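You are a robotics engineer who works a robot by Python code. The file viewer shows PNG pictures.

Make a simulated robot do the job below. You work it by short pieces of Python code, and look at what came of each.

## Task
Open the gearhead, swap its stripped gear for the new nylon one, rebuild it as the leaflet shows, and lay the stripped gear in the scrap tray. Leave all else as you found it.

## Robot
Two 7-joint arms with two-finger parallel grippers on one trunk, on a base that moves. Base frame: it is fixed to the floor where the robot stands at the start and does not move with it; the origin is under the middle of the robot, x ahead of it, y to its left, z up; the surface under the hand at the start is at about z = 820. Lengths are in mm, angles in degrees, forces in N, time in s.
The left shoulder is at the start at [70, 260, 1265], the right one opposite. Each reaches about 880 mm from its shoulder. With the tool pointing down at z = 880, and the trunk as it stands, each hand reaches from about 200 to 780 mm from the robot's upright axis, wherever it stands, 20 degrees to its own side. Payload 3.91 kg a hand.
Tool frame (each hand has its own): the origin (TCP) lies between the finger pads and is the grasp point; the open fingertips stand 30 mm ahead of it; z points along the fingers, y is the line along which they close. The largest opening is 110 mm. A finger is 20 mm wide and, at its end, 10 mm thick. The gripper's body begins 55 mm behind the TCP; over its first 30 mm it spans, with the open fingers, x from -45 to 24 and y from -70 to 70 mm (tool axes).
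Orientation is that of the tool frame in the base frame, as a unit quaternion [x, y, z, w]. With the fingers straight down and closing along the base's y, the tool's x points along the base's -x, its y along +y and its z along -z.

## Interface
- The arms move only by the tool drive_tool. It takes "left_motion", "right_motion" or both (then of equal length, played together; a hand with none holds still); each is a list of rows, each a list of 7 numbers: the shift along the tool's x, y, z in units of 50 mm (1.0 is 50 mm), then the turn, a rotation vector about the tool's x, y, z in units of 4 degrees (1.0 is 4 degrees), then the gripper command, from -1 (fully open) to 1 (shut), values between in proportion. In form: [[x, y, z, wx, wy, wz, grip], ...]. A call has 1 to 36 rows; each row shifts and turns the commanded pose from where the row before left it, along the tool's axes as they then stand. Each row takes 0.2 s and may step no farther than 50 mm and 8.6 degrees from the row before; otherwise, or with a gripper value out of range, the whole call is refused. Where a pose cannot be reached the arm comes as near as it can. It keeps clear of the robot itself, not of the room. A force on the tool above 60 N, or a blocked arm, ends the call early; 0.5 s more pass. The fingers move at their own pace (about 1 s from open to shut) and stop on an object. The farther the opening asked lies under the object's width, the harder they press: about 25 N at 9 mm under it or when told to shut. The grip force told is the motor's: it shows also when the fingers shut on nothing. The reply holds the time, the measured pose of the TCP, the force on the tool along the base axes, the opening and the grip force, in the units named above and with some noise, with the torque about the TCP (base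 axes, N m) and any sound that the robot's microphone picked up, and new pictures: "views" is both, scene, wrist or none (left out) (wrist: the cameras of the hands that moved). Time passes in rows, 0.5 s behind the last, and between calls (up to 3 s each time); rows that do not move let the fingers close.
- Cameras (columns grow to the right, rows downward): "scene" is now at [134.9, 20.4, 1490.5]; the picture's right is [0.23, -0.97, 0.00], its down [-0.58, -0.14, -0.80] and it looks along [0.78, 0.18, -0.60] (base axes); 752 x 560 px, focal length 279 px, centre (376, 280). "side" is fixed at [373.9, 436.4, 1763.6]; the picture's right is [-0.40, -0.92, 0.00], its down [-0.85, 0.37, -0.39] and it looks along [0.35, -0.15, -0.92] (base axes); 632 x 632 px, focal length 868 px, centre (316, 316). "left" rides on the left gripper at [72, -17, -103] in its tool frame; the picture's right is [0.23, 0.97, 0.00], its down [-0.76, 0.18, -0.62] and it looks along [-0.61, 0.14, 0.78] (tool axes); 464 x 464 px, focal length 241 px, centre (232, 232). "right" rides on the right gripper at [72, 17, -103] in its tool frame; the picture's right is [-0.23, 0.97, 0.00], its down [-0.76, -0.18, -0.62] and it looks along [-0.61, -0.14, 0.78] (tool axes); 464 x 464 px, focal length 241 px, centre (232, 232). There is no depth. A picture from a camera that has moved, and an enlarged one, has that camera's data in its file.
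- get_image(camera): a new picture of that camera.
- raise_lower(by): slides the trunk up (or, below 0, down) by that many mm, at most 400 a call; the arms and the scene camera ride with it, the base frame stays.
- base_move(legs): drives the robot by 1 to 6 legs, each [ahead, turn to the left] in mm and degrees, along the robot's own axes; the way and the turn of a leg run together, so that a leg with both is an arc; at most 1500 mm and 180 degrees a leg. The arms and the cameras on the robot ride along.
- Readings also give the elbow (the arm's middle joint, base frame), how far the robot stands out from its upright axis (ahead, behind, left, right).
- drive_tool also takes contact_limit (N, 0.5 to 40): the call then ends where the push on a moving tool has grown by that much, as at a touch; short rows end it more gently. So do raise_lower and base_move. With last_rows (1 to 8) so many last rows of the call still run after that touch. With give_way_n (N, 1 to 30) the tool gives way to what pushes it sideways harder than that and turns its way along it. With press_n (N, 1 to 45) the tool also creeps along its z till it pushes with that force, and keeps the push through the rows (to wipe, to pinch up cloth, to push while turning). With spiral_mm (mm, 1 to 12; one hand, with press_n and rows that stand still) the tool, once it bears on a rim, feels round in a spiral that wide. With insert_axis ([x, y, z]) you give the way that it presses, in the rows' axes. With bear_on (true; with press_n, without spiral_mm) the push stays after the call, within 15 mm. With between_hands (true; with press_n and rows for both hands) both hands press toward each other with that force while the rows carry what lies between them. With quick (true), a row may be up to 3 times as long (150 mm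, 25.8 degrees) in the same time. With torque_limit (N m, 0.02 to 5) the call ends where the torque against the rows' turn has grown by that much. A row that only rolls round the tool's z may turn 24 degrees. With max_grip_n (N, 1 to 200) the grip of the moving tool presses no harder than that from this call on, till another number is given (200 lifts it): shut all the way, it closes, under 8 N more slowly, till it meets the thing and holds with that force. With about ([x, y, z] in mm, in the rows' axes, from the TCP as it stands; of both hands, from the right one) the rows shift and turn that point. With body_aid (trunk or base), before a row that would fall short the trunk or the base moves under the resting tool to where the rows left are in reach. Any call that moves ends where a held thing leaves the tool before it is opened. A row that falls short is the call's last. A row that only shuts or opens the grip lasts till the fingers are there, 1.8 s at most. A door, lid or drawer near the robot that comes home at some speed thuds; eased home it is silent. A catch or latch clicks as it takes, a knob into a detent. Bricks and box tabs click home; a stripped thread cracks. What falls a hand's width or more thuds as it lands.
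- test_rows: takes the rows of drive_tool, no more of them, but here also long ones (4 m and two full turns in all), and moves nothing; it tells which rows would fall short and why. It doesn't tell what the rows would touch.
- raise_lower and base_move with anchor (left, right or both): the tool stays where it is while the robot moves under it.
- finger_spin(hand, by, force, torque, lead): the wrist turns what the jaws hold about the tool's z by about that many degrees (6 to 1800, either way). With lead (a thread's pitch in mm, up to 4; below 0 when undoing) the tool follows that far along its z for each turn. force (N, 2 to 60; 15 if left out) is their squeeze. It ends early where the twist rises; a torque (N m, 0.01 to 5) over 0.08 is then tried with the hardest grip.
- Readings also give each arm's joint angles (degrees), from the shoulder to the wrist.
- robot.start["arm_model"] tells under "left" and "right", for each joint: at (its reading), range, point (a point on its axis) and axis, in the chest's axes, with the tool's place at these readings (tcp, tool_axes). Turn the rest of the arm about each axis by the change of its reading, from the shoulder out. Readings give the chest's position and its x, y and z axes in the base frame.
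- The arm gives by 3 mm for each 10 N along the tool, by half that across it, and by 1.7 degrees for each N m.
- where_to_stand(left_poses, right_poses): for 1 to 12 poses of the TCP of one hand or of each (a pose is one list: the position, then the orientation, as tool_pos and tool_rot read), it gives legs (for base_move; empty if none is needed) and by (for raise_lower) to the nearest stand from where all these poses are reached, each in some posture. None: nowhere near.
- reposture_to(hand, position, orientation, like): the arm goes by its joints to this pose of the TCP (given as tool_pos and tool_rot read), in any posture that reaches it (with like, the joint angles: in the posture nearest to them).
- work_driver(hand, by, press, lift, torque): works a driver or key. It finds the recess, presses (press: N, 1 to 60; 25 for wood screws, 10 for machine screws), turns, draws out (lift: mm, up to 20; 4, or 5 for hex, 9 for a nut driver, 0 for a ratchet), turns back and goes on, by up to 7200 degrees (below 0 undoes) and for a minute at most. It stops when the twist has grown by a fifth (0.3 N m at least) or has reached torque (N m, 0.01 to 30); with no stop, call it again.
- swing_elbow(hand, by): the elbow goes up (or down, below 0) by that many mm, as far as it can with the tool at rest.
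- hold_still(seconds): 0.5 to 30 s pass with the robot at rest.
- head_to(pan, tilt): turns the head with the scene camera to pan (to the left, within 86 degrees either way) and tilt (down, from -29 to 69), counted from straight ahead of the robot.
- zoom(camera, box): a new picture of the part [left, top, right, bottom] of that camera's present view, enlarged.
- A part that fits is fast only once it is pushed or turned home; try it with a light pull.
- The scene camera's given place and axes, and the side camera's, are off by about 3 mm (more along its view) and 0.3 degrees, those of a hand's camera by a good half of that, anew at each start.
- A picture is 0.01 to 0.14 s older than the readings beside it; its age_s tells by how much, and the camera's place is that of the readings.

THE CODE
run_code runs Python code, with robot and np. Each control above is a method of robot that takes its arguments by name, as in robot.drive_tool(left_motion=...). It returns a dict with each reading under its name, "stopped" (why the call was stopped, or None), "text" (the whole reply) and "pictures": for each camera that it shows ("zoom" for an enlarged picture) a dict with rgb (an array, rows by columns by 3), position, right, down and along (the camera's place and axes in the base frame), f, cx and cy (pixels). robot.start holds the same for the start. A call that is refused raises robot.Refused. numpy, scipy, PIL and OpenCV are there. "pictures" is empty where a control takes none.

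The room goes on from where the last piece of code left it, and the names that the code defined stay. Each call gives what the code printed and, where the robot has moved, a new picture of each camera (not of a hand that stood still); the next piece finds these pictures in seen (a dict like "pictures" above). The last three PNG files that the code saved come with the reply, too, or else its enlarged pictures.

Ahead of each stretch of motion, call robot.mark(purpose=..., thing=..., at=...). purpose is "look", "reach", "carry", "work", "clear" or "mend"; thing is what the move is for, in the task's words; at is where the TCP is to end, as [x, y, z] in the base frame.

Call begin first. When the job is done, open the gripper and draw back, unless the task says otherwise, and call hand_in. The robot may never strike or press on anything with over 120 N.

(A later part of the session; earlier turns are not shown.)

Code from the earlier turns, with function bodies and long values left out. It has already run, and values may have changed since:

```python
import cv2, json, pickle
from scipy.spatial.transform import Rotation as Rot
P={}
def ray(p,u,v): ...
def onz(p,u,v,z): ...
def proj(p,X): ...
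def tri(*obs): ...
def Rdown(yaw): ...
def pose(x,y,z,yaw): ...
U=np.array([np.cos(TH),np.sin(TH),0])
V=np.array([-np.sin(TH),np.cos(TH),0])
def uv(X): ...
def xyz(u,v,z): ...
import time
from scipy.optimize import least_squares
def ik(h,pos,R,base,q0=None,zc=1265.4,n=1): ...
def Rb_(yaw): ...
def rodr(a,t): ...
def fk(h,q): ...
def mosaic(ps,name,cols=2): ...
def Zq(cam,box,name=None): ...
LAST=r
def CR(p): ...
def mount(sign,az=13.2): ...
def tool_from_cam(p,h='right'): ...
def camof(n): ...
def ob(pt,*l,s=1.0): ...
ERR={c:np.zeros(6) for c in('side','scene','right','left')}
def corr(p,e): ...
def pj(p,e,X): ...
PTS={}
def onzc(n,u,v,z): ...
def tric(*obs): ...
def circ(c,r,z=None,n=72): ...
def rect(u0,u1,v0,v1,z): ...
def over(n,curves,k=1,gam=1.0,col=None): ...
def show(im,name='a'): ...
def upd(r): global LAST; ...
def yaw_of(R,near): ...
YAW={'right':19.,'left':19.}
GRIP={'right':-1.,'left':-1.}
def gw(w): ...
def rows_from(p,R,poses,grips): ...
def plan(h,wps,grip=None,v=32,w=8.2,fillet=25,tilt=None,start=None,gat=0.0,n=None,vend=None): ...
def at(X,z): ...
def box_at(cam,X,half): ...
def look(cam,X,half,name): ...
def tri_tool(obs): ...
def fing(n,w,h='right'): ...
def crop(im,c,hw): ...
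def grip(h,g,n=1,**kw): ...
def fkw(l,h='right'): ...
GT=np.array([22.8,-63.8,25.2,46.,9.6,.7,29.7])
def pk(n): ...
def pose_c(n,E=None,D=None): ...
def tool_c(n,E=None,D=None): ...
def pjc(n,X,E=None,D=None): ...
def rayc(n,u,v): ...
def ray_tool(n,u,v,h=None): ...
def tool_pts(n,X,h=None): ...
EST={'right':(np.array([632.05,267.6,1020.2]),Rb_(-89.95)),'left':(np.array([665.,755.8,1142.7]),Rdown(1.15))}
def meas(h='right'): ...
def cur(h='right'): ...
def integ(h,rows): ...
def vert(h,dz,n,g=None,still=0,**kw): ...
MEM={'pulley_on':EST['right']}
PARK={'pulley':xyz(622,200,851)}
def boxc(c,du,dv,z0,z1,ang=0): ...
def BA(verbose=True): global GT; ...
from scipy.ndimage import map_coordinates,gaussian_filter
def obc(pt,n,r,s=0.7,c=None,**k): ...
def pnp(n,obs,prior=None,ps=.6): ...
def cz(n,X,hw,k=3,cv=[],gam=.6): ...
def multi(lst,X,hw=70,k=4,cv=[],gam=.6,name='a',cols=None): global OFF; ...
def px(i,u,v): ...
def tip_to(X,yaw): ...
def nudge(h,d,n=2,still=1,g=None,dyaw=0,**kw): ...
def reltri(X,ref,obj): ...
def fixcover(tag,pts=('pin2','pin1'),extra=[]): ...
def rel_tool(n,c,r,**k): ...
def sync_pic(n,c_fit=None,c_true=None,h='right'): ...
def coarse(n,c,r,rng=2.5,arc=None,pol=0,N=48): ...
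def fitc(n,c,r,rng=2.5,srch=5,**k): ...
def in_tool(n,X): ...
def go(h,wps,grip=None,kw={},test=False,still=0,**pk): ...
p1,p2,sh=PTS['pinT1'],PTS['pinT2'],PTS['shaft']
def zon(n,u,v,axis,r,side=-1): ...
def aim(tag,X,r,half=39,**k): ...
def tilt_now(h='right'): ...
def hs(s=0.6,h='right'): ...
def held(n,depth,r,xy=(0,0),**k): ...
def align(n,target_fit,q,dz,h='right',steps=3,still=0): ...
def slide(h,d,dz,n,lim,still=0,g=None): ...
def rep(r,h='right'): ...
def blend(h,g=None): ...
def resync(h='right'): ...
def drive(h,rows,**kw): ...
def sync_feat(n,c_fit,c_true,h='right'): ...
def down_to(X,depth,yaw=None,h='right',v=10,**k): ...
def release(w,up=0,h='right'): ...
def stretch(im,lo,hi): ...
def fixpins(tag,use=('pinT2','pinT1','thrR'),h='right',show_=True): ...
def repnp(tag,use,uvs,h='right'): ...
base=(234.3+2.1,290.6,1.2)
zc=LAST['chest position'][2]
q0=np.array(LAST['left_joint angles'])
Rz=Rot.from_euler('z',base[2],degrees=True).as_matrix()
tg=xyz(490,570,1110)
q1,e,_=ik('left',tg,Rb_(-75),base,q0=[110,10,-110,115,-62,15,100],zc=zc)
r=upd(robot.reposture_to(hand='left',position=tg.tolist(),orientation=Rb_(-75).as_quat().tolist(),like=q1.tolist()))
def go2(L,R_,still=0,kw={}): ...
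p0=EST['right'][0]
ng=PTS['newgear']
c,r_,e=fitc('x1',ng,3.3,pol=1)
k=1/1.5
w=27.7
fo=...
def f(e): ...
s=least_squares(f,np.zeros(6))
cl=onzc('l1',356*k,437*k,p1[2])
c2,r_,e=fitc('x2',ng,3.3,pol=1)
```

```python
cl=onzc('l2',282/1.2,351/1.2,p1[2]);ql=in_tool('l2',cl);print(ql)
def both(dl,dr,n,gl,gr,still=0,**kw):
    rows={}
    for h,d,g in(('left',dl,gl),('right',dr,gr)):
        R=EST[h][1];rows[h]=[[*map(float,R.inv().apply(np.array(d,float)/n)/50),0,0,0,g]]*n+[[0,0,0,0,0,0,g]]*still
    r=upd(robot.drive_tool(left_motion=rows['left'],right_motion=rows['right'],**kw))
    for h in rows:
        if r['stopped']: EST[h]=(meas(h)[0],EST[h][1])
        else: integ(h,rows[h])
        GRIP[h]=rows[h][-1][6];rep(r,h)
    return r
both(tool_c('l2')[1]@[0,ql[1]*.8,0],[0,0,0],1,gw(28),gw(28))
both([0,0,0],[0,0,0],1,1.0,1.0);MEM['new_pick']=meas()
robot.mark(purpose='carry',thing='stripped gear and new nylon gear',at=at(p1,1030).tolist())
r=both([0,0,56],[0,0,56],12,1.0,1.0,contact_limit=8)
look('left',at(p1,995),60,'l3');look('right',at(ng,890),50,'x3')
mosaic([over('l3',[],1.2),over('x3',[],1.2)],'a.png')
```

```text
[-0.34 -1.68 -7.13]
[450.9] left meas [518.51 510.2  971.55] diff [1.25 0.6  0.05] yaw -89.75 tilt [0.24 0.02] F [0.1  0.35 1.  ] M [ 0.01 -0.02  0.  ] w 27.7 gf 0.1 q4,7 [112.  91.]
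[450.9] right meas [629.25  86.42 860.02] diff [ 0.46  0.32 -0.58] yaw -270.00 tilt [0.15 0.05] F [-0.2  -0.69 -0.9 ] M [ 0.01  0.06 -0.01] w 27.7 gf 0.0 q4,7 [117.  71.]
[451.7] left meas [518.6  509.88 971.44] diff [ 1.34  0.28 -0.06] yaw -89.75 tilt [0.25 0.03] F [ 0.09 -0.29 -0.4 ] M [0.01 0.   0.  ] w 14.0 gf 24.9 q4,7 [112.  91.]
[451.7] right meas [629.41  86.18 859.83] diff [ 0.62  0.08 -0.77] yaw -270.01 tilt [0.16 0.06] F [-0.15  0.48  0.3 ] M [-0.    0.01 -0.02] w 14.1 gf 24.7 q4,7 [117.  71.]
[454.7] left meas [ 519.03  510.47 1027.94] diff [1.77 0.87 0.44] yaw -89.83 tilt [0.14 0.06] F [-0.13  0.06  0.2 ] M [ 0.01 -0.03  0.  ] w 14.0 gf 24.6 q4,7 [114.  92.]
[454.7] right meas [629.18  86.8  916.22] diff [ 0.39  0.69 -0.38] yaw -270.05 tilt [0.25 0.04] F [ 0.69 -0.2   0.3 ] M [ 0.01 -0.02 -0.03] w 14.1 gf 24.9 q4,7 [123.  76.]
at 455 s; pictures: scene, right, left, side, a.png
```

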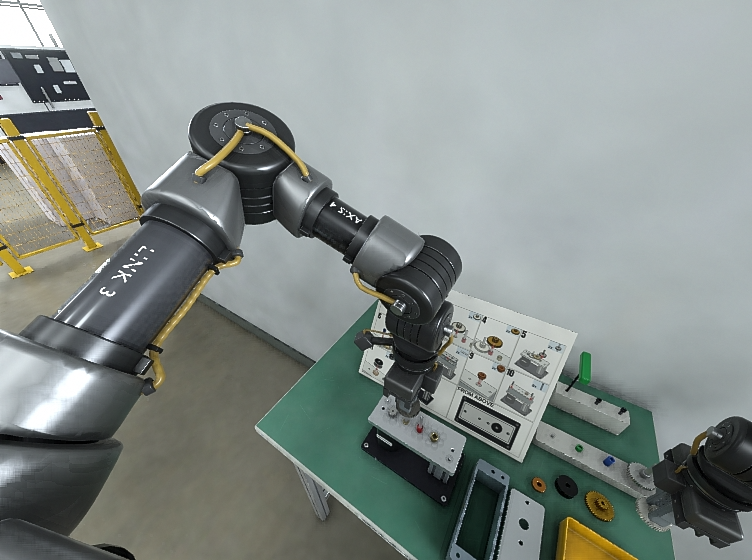

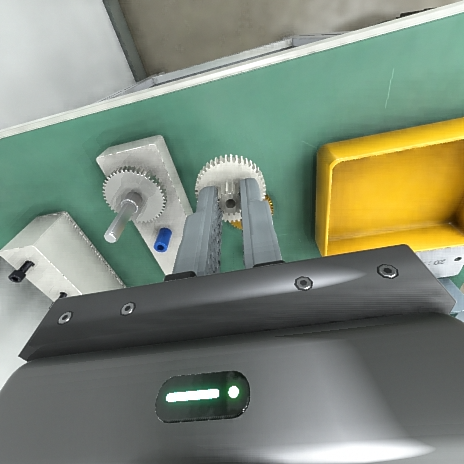

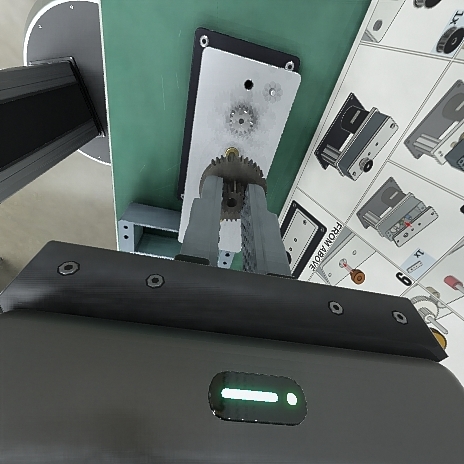

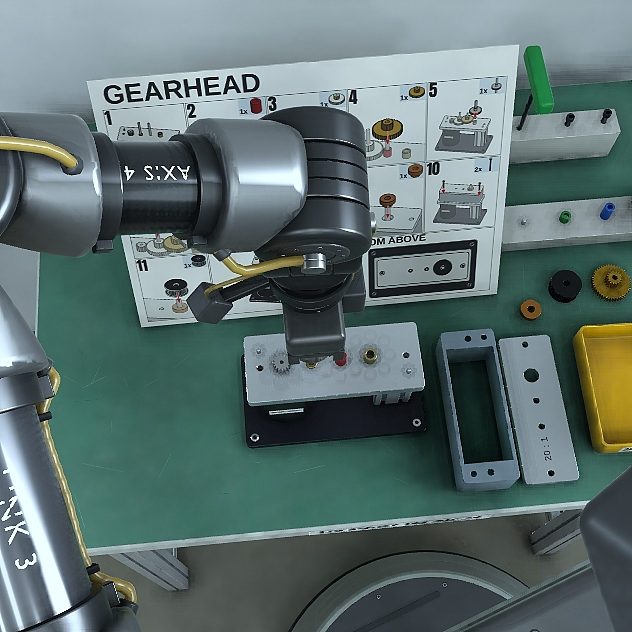

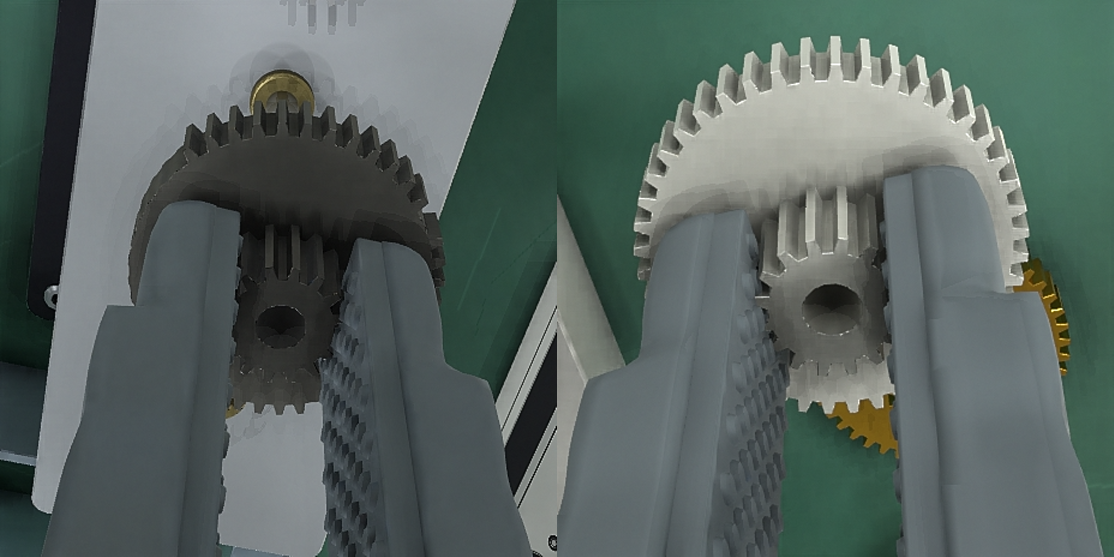

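```python
def polar(n,c,r0,r1,R=None,na=1440,nr=60):
    """picture unrolled round c in its level plane; angle 0 along +u, to the left (+v) positive"""
    a=np.arange(na)*2*np.pi/na;rr=np.linspace(r0,r1,nr)
    D=np.cos(a)[None,:,None]*U+np.sin(a)[None,:,None]*V
    X=np.array(c)+rr[:,None,None]*D;q=pjc(n,X.reshape(-1,3)).reshape(nr,na,2)-.5
    return cv2.remap(P[n]['rgb'],q[...,0].astype(np.float32),q[...,1].astype(np.float32),cv2.INTER_CUBIC)
def rectify(n,c,half,s=10):
    g=np.arange(-half,half,1/s)+.5/s;X=np.array(c)-g[:,None,None]*U-g[None,:,None]*V;q=pjc(n,X.reshape(-1,3)).reshape(len(g),len(g),2)-.5
    return cv2.remap(P[n]['rgb'],q[...,0].astype(np.float32),q[...,1].astype(np.float32),cv2.INTER_CUBIC)
c7,r7,_=fitc('w7',ng,3.3,pol=1);cx,rx,_=fitc('x1',ng,3.3,pol=1)
ims=[polar('w7',at(c7,828),19,25),polar('x1',at(cx,828),19,25),polar('w7',c7,4,10),polar('x1',cx,4,10)]
cm,rm,_=fitc('w8',PTS['motor'],2,pol=1);print(uv(cm-PTS['motor']),rm);ims.append(polar('w8',cm,4,10))
show(np.vstack([cv2.resize(i,(1440,120)) for i in ims]))
for im,nm in zip(ims,'abcde'):
    g=im.astype(float).mean(2)[28:42].mean(0);F=np.abs(np.fft.rfft(g-g.mean()));print(nm,np.argsort(-F[8:70])[:4]+8)
```

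```text
[-0.12 -0.06  0.  ] 1.9911053410416122
a [44 43 42 45]
b [44 45 46 43]
c [16 15 48 17]
d [16 15 48 14]
e [16 48 15 18]
at 455 s; pictures: a.png
```

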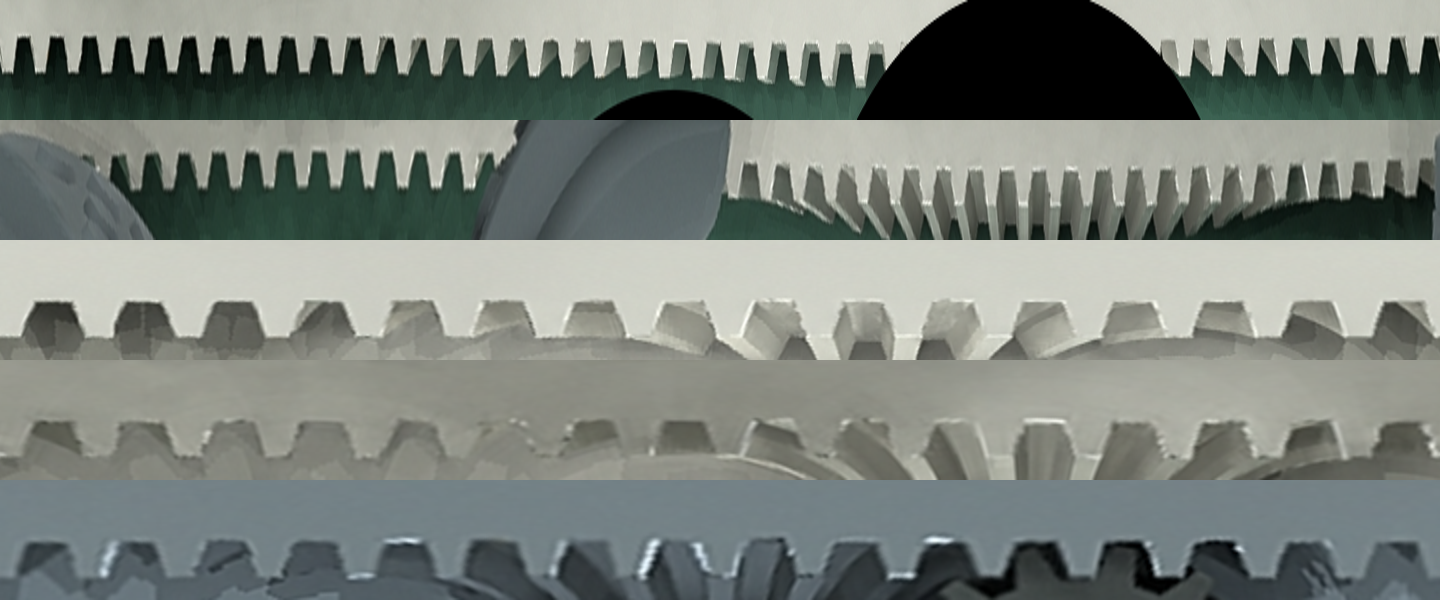

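```python
GEAR={44:(21.0,22.8,1.9,1.1),16:(7.05,8.85,1.6,1.05)}
def outline(N,ph):
    r0,r1,w0,w1=GEAR[N];pts=[]
    for i in range(N):
        a=np.radians(ph)+2*np.pi*i/N
        for r,w in((r0,-w0),(r1,-w1),(r1,w1),(r0,w0)): b=a+w/2/r;pts.append([r*np.cos(b),r*np.sin(b)])
    return np.array(pts+pts[:1])
def gcurve(c,N,ph): o=outline(N,ph);return np.array(c)+o[:,:1]*U+o[:,1:]*V
def fitg(n,c,N,arcs=None,free_xy=True,rng=1.0,free_z=False):
    """centre and tooth phase (deg from +u, to +v) of a gear face; arcs in that same angle"""
    im=gaussian_filter(np.sqrt(P[n]['rgb'].astype(float)),(1.0,1.0,0));gy,gx=np.gradient(im,axis=(0,1));c=np.array(c,float);pit=360/N
    def score(x):
        o=outline(N,x[2]);A,B=o[:-1],o[1:];m=(A+B)/2
        ok=np.ones(len(m),bool)
        if arcs:
            an=np.degrees(np.arctan2(m[:,1],m[:,0]));ok=np.zeros(len(m),bool)
            for a0,a1 in arcs: ok|=((an-a0)%360)<=((a1-a0)%360)
        cc=c+x[0]*U+x[1]*V+[0,0,x[3]];W=lambda o:cc+o[:,:1]*U+o[:,1:]*V
        qa,qb=pjc(n,W(A[ok])),pjc(n,W(B[ok]));t=qb-qa;nr=np.c_[t[:,1],-t[:,0]]/np.linalg.norm(t,axis=1)[:,None]
        q=np.concatenate([qa+t*s for s in(.25,.5,.75)])-.5;nr=np.tile(nr,(3,1))
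        g=np.stack([map_coordinates(gx[...,k],[q[:,1],q[:,0]],order=1)*nr[:,0]+map_coordinates(gy[...,k],[q[:,1],q[:,0]],order=1)*nr[:,1] for k in range(3)],-1)
        return np.sqrt(np.linalg.norm(g,axis=1)).mean()
    gs=np.arange(-rng,rng+.01,.25) if free_xy else [0]
    cand=sorted([(score([a,b,p,0]),a,b,p) for a in gs for b in gs for p in np.arange(0,pit,pit/(12 if free_xy else 40))],reverse=True)[:3]
    from scipy.optimize import minimize
    best=None;sc=np.array([1.*free_xy,1.*free_xy,pit/3.14,1.*free_z])
    for s_,a,b,p in cand:
        x0=np.array([a,b,p,0]);r=minimize(lambda y:-score(x0+y*sc),np.zeros(4),method='Nelder-Mead',options=dict(initial_simplex=np.vstack([np.zeros(4),.12*np.eye(4)]),xatol=.005,fatol=1e-5))
        if best is None or r.fun<best[0]: best=(r.fun,x0+r.x*sc)
    x=best[1];return c+x[0]*U+x[1]*V+[0,0,x[3]],x[2]%pit,-best[0]
def mesh(ph_w,ph_p): return ((ph_w-90)/(360/44)+(ph_p-270)/22.5)%1
t0=time.time()
cm,phm,s_=fitg('w8',PTS['motor'],16,rng=.5);print('motor',uv(cm-PTS['motor']),phm,s_)
co,pho,s_=fitg('w8',at(p1,937.5),44,arcs=[(-100,140)],rng=.75);print('old',uv(co-p1),pho,s_,'mesh',mesh(pho,phm))
dn=MEM['new_pick'][0][2]-839.1+.3
X=tool_pts('x3',[.3,.2,dn])[0];cp,php,s_=fitg('x3',X,16,rng=.75);print('held pinion',in_tool('x3',cp),php,s_)
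cb,rb,_=fitc('x3',X,3.28,fix_r=True);print('bore',in_tool('x3',cb))
cw,phw,s_=fitg('x3',cp-[0,0,11.8],44,arcs=[(70,105),(190,345)],rng=.5);print('held wheel',in_tool('x3',cw),phw,s_,time.time()-t0)
show(over('w8',[gcurve(cm,16,phm),gcurve(co,44,pho)],2),'a');show(over('x3',[gcurve(cp,16,php),gcurve(cw,44,phw),circ(cb,rb)],2.5),'b')
```

```text
motor [-0.12 -0.07  0.  ] 0.1099459473412277 1.3300915122897448
old [  0.43  -0.05 -40.77] 4.656807277237414 0.9362969579748668 mesh 0.5740518204330698
held pinion [-0.13 -0.07 21.03] 1.6835668090337843 0.6878112013925133
bore [-0.06 -0.05 21.03]
held wheel [ 0.17 -0.16 32.83] 1.9814567041801634 1.0349206697942899 4.690676689147949
at 455 s; pictures: a.png, b.png
```

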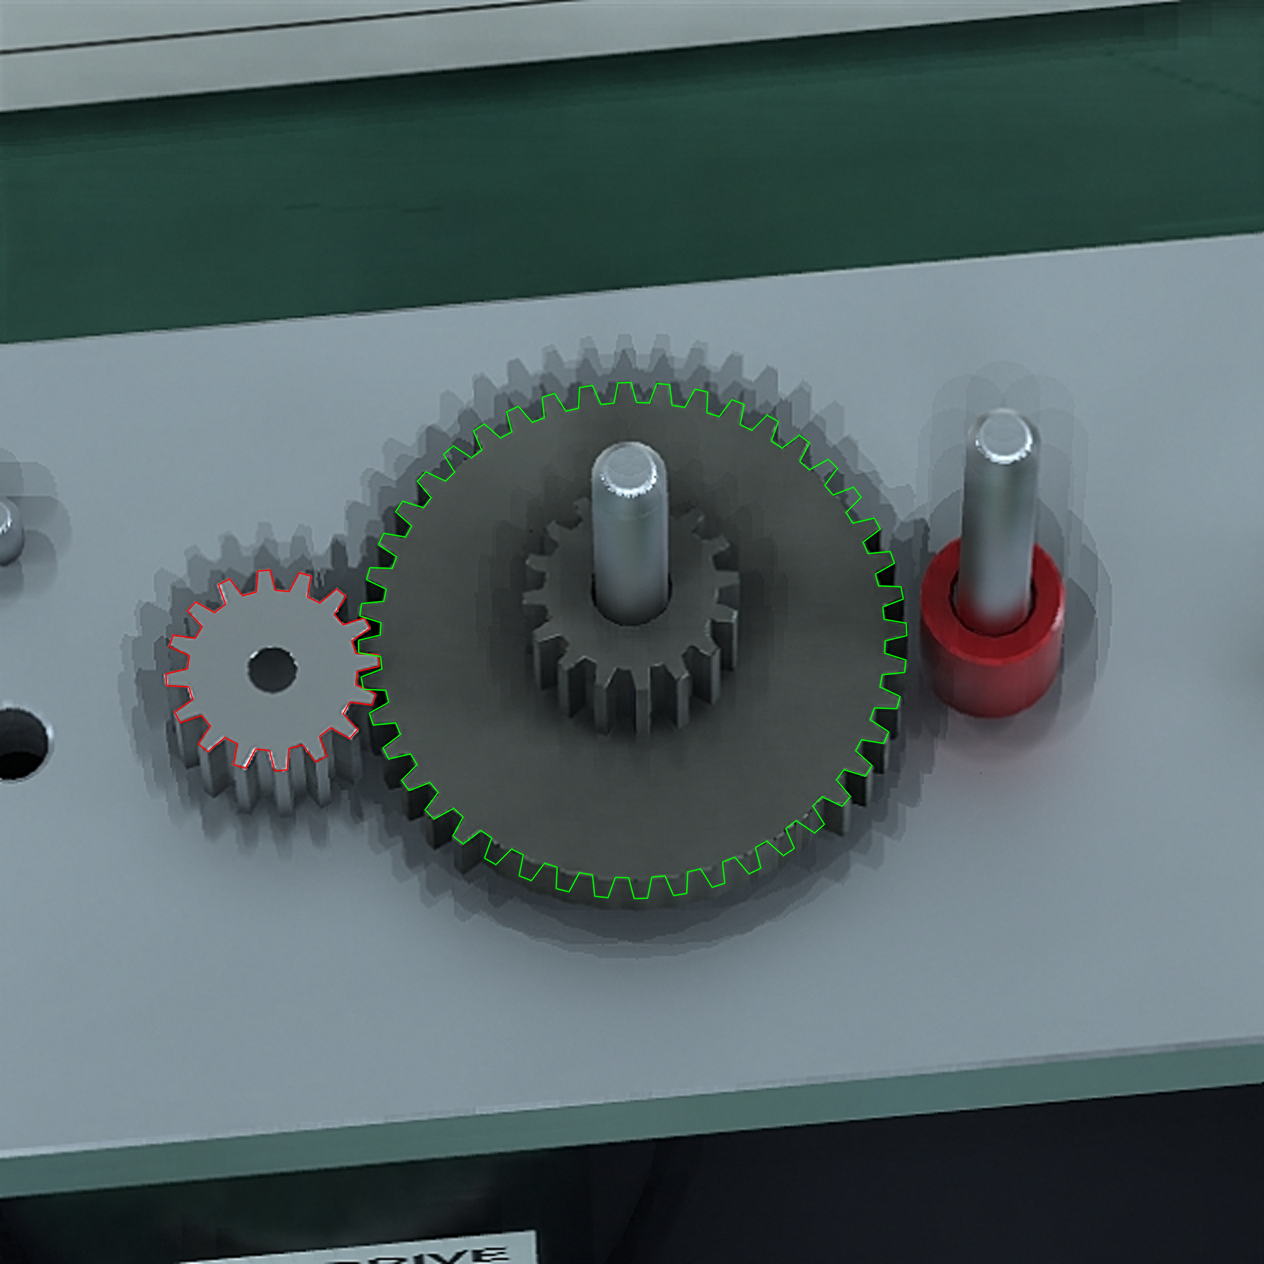

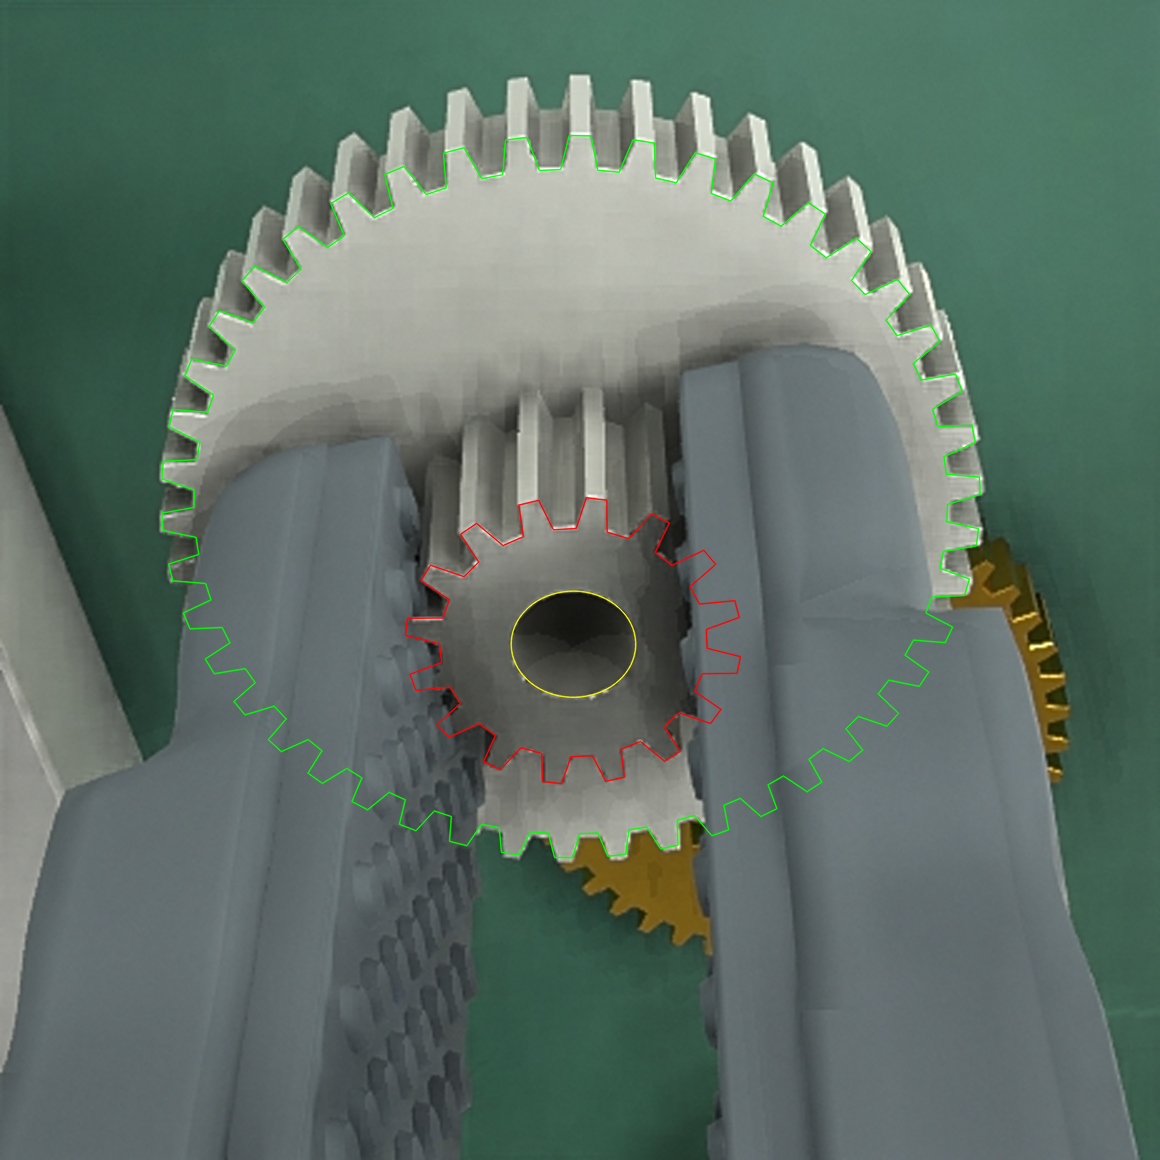

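```python
print(uv(EST['left'][0]),uv(EST['right'][0]),YAW,GRIP)
```

```text
[ 517.26  509.6  1027.5 ] [628.79  86.1  916.6 ] {'right': -270, 'left': -90} {'right': 1.0, 'left': 1.0}
at 455 s; pictures: none, as the robot has not moved
```

```python
a=robot.get_image(camera='scene')['pictures']['scene'];b=robot.get_image(camera='side')['pictures']['side']
show(a['rgb'],'a');show(b['rgb'],'b')
print({k:uv(v).round(2) for k,v in PTS.items()})
```

```text
{'boltL': array([473.61, 577.26, 829.29]), 'boltR': array([473.62, 397.06, 829.29]), 'hole1': array([818.73, 166.9 , 870.95]), 'hole2': array([818.73, 121.86, 870.95]), 'keyhole': array([818.75, 226.9 , 870.96]), 'newgear': array([628.79,  86.1 , 839.08]), 'peg1': array([703.58, 236.98, 848.92]), 'peg2': array([703.6 , 186.88, 848.91]), 'peg3': array([703.66, 136.82, 848.91]), 'pin1': array([518.63, 509.54, 981.22]), 'pin2': array([518.64, 479.55, 981.21]), 'scrL': array([518.51, 562.08, 987.33]), 'scrR': array([518.56, 412.  , 987.33]), 'shaft': array([ 518.66,  449.41, 1007.22]), 'shafthole': array([703.56,  86.46, 840.69]), 'hdL': array([536.16, 562.17, 973.56]), 'hdR': array([500.41, 412.09, 973.56]), 'hsL': array([518.24, 562.11, 973.56]), 'hsR': array([518.46, 412.05, 973.56]), 'pinT1': array([518.61, 509.61, 978.27]), 'pinT2': array([518.6 , 479.65, 978.26]), 'dowL': array([536.13, 561.98, 934.23]), 'dowR': array([500.5 , 412.09, 934.23]), 'motor': array([518.6 , 539.66, 939.09]), 'thrL': array([518.51, 562.08, 927.46]), 'thrR': array([518.56, 412.01, 927.46])}
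at 455 s; pictures: a.png, b.png
```

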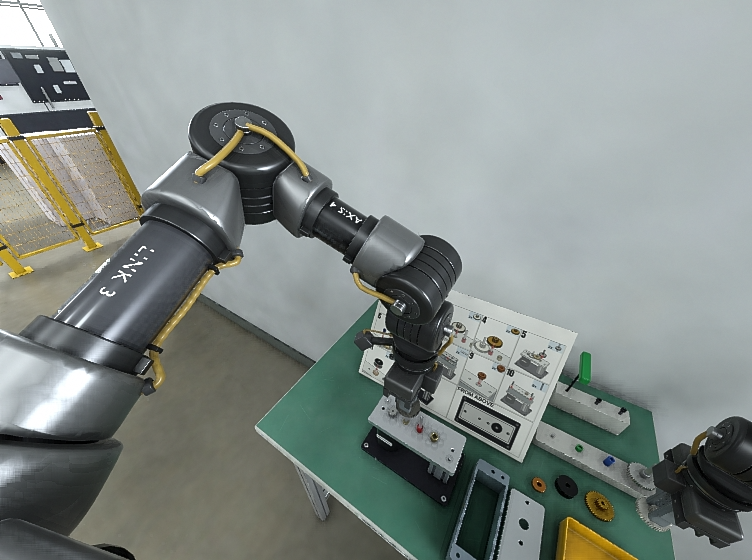

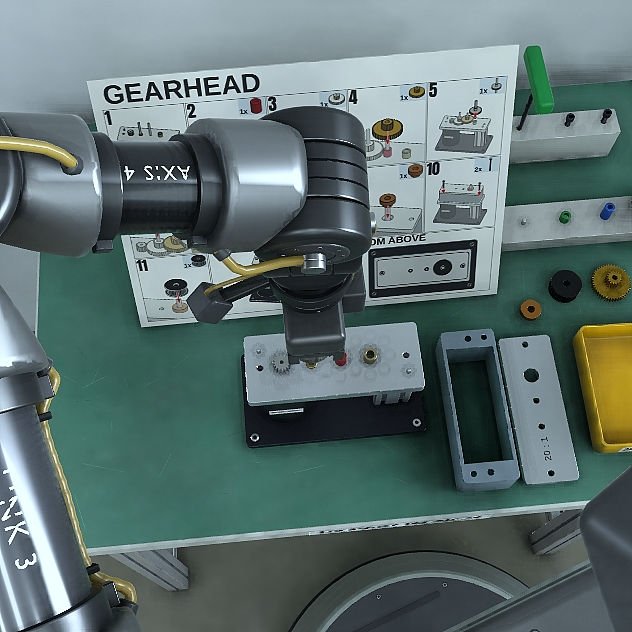

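```python
M_=PTS['motor']
look('left',M_,39,'m1');look('side',M_,53,'m2')
res=[]
for n in('m1','m2'):
    c,ph,s=fitg(n,M_,16,rng=2.0);print(n,uv(c-M_),ph,s);res.append(cz(n,c,110,3,[gcurve(c,16,ph)],gam=.8)[0])
mosaic(res,'a.png',2)
print(GEAR,phm,phw)
```

```text
m1 [ 0.5  -0.57  0.  ] 0.12015848750527931 0.9915359158976291
m2 [-0.17 -0.07  0.  ] 22.468629135690634 0.9340444430369743
{44: (21.0, 22.8, 1.9, 1.1), 16: (7.05, 8.85, 1.6, 1.05)} 0.1099459473412277 1.9814567041801634
at 455 s; pictures: a.png
```

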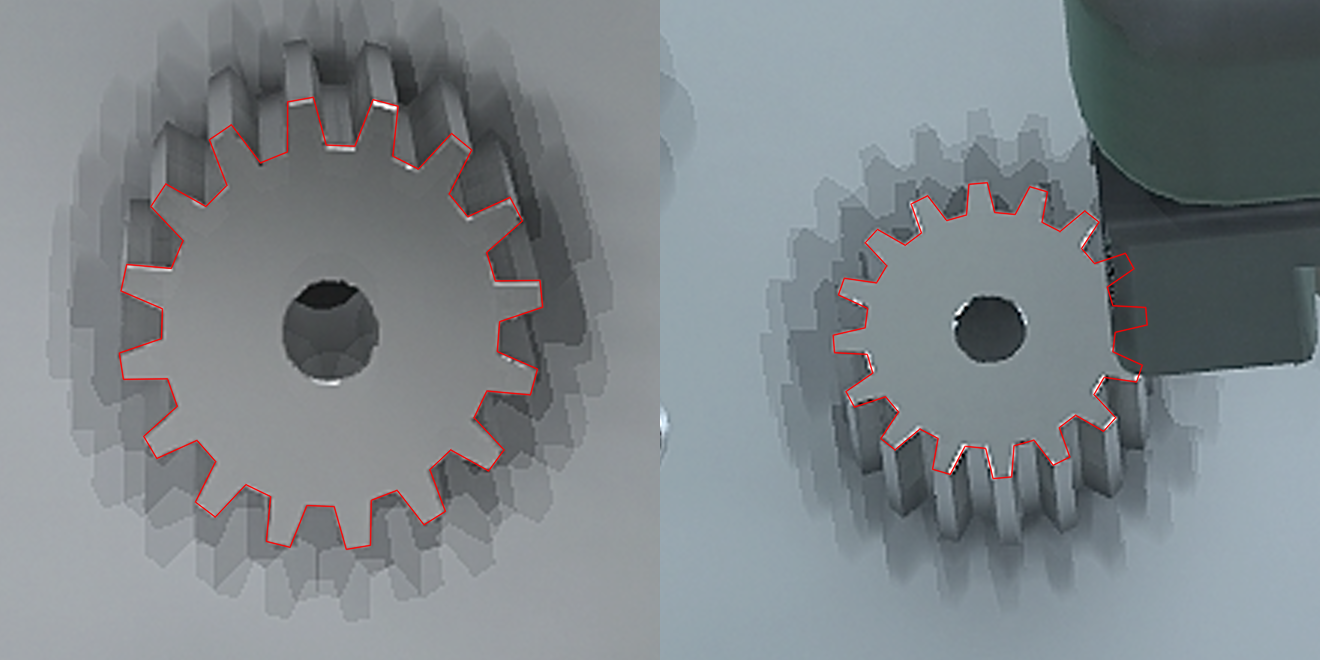

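```python
phm=0.05
tgt=at(PTS['pinT1'],1024.5)
robot.mark(purpose='carry',thing='new nylon gear (stripped gear drawn aside)',at=list(map(float,tgt)))
L=([(xyz(505,600,1042),-90),(xyz(445,780,1040),-90)],None,dict(fillet=40))
R_=([(xyz(620,110,960),-270),(xyz(560,250,1030),-269),(xyz(520,420,1034),-268),(tgt,-267.95)],None,dict(fillet=50))
r=go2(L,R_,still=3)
```

```text
[458.7] left meas [ 445.04  780.46 1040.5 ] diff [0.01 0.09 0.1 ] yaw -89.80 tilt [0.24 0.03] F [0.04 0.54 0.  ] M [ 0.03  0.04 -0.02] w 14.0 gf 25.1 q4,7 [126.  59.]
[458.7] right meas [ 520.06  510.63 1022.81] diff [ 0.29  0.2  -0.34] yaw -268.25 tilt [-0.17  0.23] F [-0.   -0.32  0.2 ] M [-0.01 -0.   -0.04] w 14.1 gf 24.7 q4,7 [105. 127.]
at 459 s; pictures: scene, right, left, side
```

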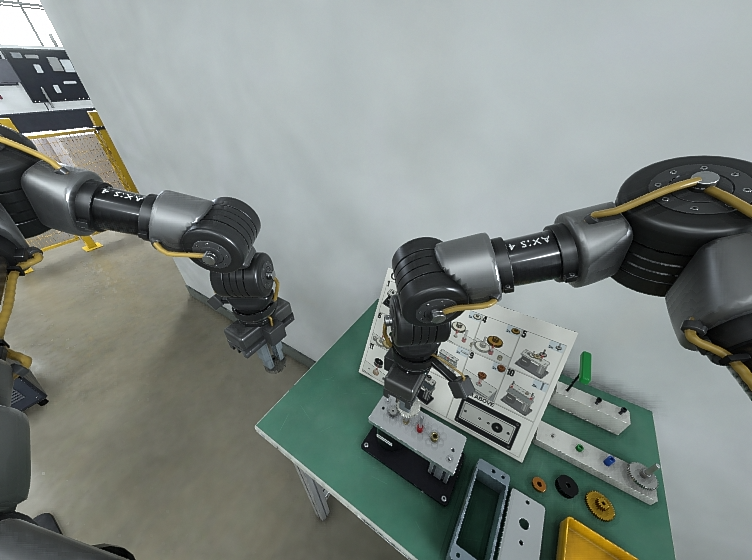

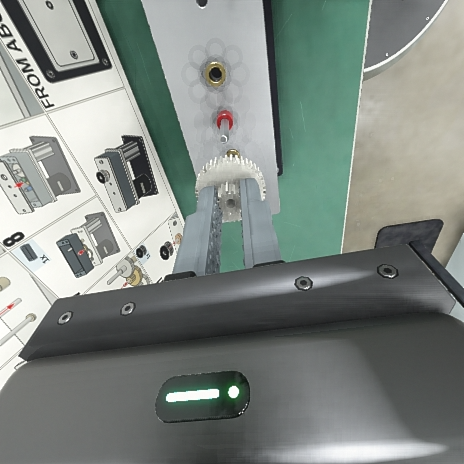

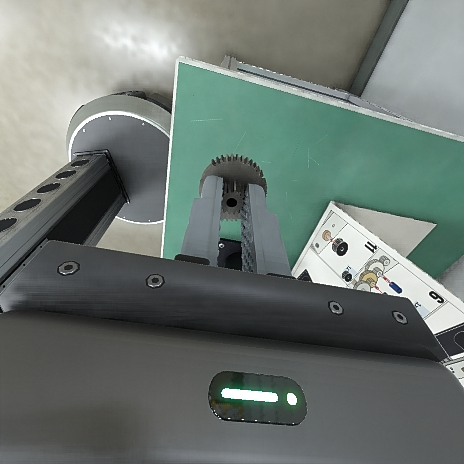

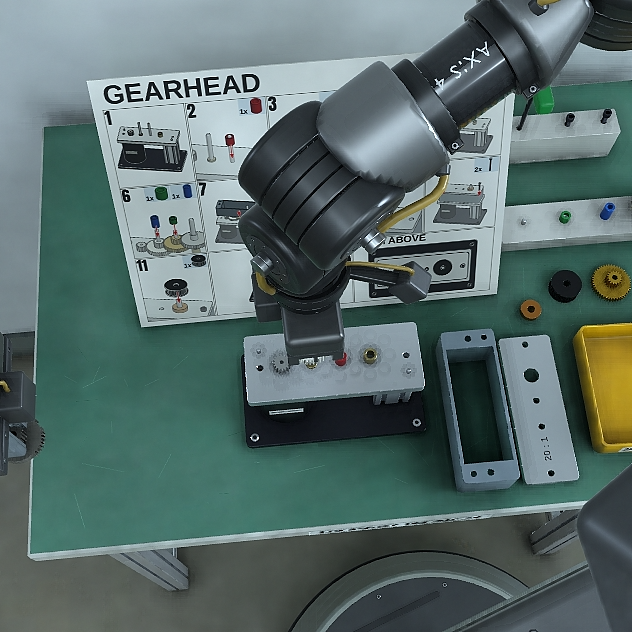

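```python
n=fixpins('y1',use=('pinT2','thrR'))
look('scene',at(PTS['pinT1'],982),31,'y1s')
look('right',at(PTS['pinT1'],992),60,'y1g')
show(over('y1g',[],1,.8),'a');show(over('y1s',[PTS['pinT1'],PTS['pinT2']],1,.8),'b')
```

```text
pinT2 [-0.87 -1.08  0.  ] e 0.12
  thrR [-0.94 -0.41  0.  ] e 0.02
pnp d [ 0.86  0.42  1.35 -0.03 -0.03  0.02] res [ 0.3  0.8 -0.4 -0.4] tool uv [ 520.42  510.95 1023.96]
at 459 s; pictures: c.png, a.png, b.png
```

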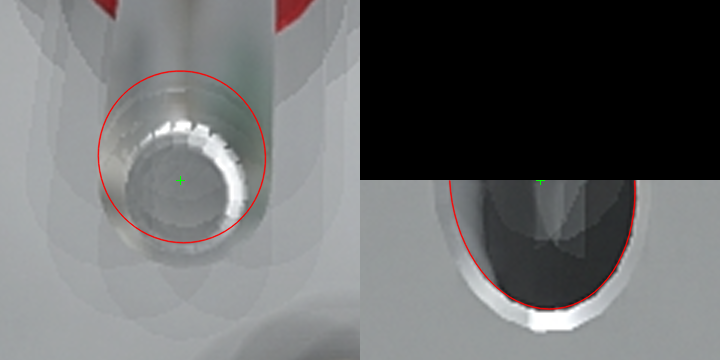

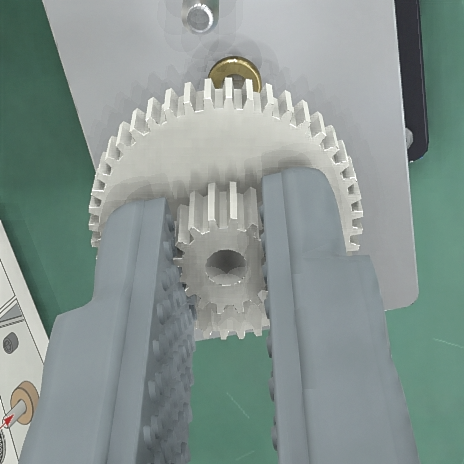

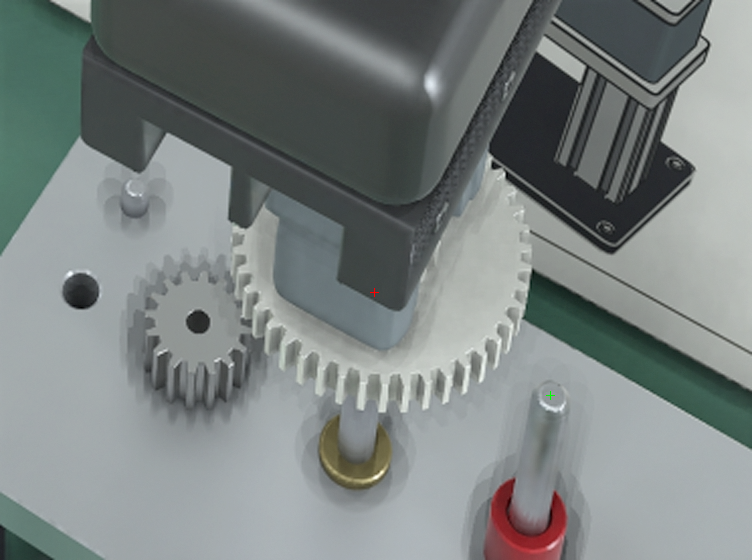

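```python
t,R=repnp('y1',('pinT2','thrR'),[(177,188),(540,180)])
look('right',tool_pts('y1g',[0,0,30])[0],45,'y1h')
q,cu,c=held('y1h',21.0,3.27,pol=1,fix_r=True)
cw=tool_pts('y1h',[q[0],q[1],32.8])[0]
c2,ph,s=fitg('y1h',cw,44,arcs=[(200,340)],rng=.5);print(in_tool('y1h',c2),ph,s,'mesh',mesh(ph,phm))
show(over('y1h',[cu,gcurve(c2,44,ph)],2,.9),'a')
print('bore bottom uv',uv(tool_pts('y1h',[q[0],q[1],40])[0]),'yaw pic',yaw_of(Rot.from_matrix(tool_c('y1h')[1]),-268))
```

```text
pnp d [ 0.74  0.32  0.75 -0.01 -0.05  0.04] res [ 0.6  0.1 -0.6 -0. ] tool uv [ 520.33  510.87 1023.39]
held at depth 21.0 [-0.07 -0.   21.  ] r 3.27 e 0.06
[ 0.12 -0.17 32.8 ] 3.8587219158575317 0.8441514389123883 mesh 0.47384378971592156
bore bottom uv [520.24 510.77 983.39] yaw pic -268.10233165245637
at 459 s; pictures: a.png
```

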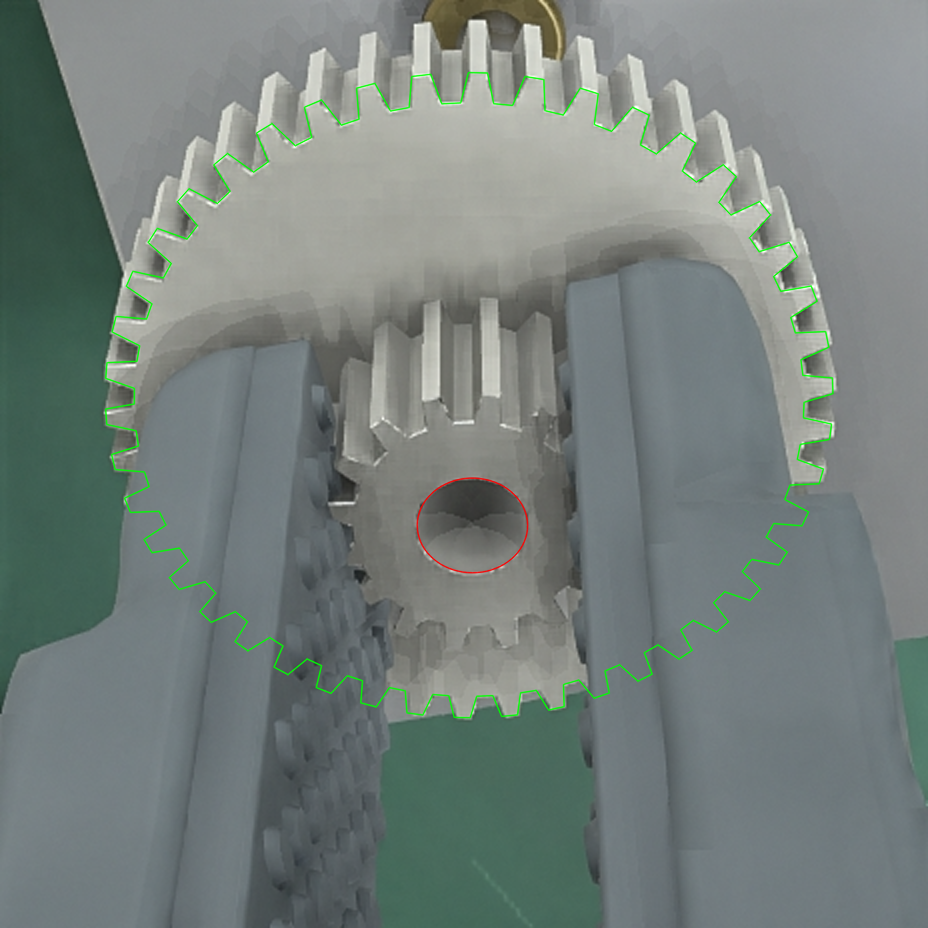

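```python
QB=np.array([q[0],q[1],40.])
robot.mark(purpose='carry',thing='new nylon gear onto pin 1',at=list(map(float,at(PTS['pinT1'],970.5))))
r=nudge('right',xyz(-1.8,-1.2,-3.5),n=3,still=2,dyaw=.25)
n=fixpins('y2',use=('pinT2','thrR'))
```

```text
[459.8] right meas [ 519.93  508.81 1019.43] diff [ 1.39 -0.87 -0.46] yaw -267.76 tilt [-0.19  0.11] F [1.05 0.66 0.5 ] M [-0.03 -0.02  0.02] w 14.1 gf 24.6 q4,7 [105. 127.]
  pinT2 [ 1.1  -1.89  0.  ] e 0.12
  thrR [ 0.97 -1.46  0.  ] e 0.02
pnp d [-0.54  1.86  0.78 -0.01  0.    0.04] res [ 1.   0.8 -0.6 -0.4] tool uv [ 518.76  510.1  1020.72]
at 460 s; pictures: scene, right, side, c.png
```

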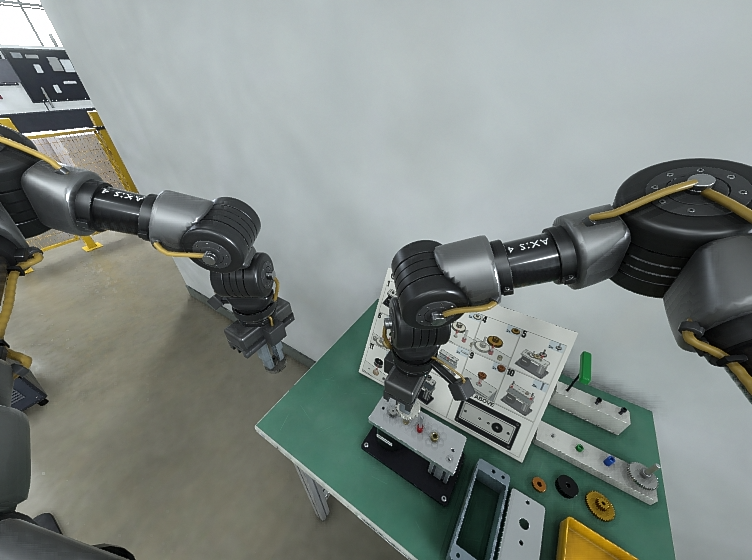

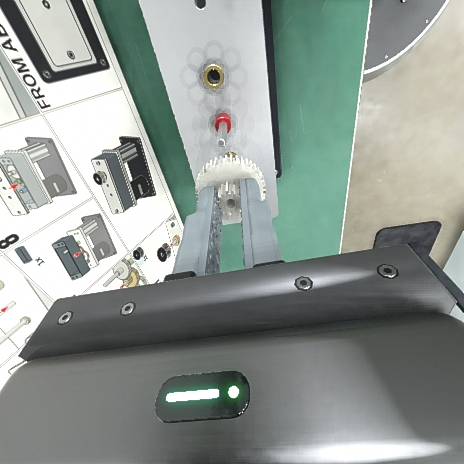

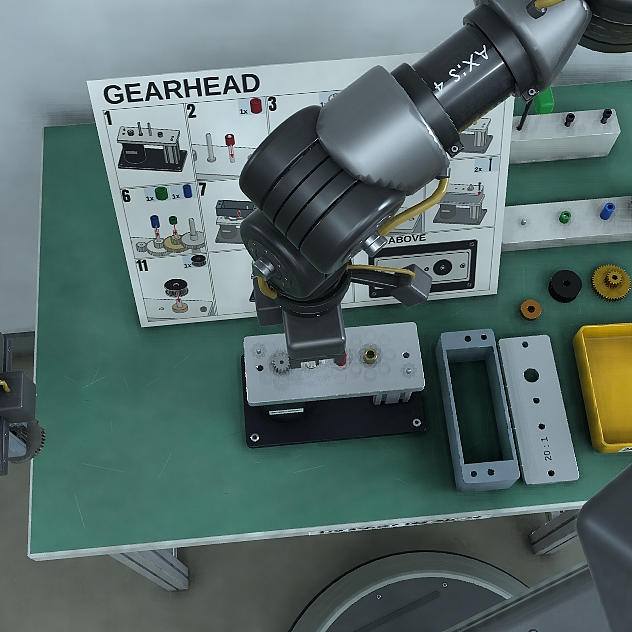

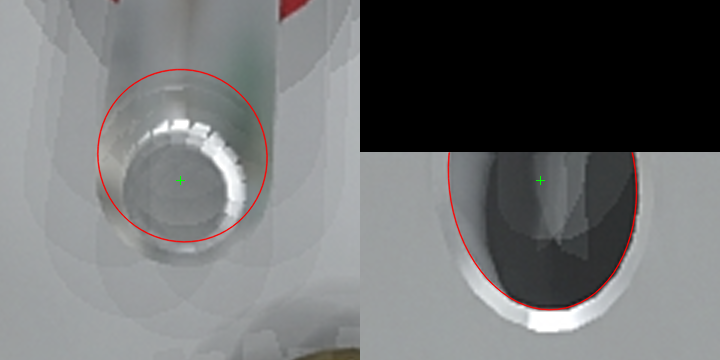

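```python
t,R=repnp('y2',('pinT2','thrR'),[(176,187),(540,180)])
B=t+R@QB;d=PTS['pinT1']-B;print(uv(B),uv(d))
r=slide('right',at(d,0)*.8,-(B[2]-942.5),8,6,still=2)
```

```text
pnp d [-0.62  1.78  0.25  0.01 -0.01  0.05] res [ 1.1  0.3 -0.7 -0. ] tool uv [ 518.7   510.03 1020.22]
[518.63 509.93 980.22] [-0.02 -0.32 -1.96]
[462.0] right meas [518.31 509.45 981.51] diff [-0.37 -0.31 -0.99] yaw -267.66 tilt [-0.18  0.02] F [ 2.54  0.93 -0.2 ] M [ 0.03 -0.06  0.02] w 14.1 gf 24.9 q4,7 [104. 127.]
at 462 s; pictures: scene, right, side
```

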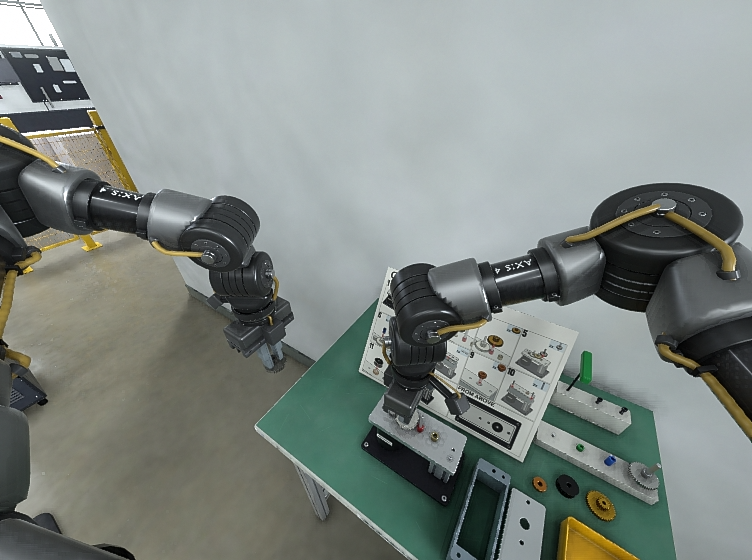

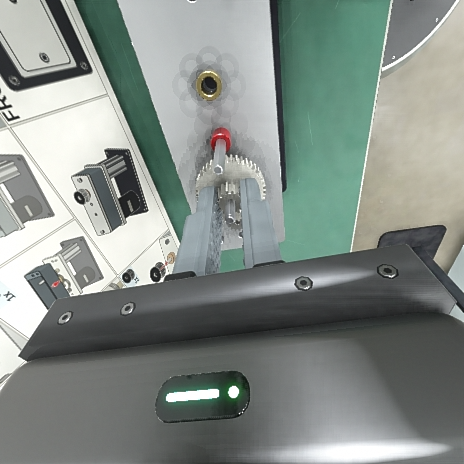

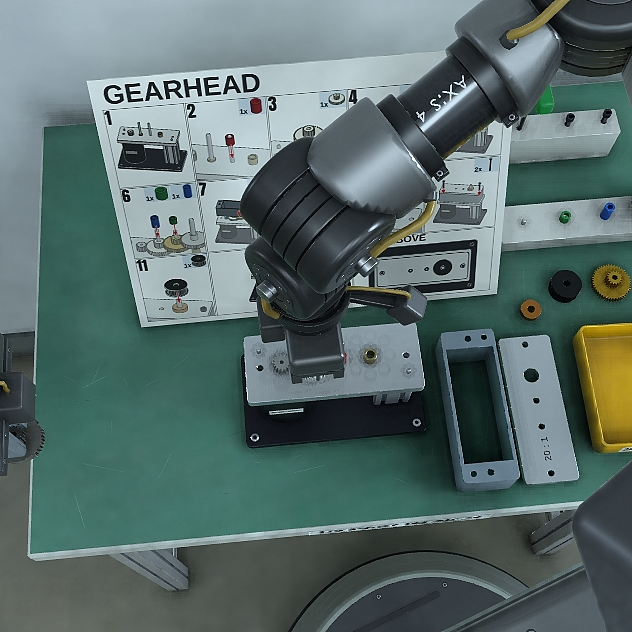

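```python
look('right',tool_pts('y2pinT2',[0,0,30])[0]-[0,0,38],45,'y3')
cw=tool_pts('y3',[0,0,32.8])[0]
c2,ph,s=fitg('y3',cw,44,arcs=[(200,340)],rng=.5);print(in_tool('y3',c2),ph,s,'mesh',mesh(ph,phm))
look('scene',xyz(518.6,530,940),31,'y3s')
show(over('y3',[gcurve(c2,44,ph)],2,.9),'a');show(over('y3s',[],1,.9),'b')
```

```text
[ 0.02 -0.14 32.8 ] 4.52991794085207 0.7838976155794279 mesh 0.5558788594374775
at 462 s; pictures: a.png, b.png
```

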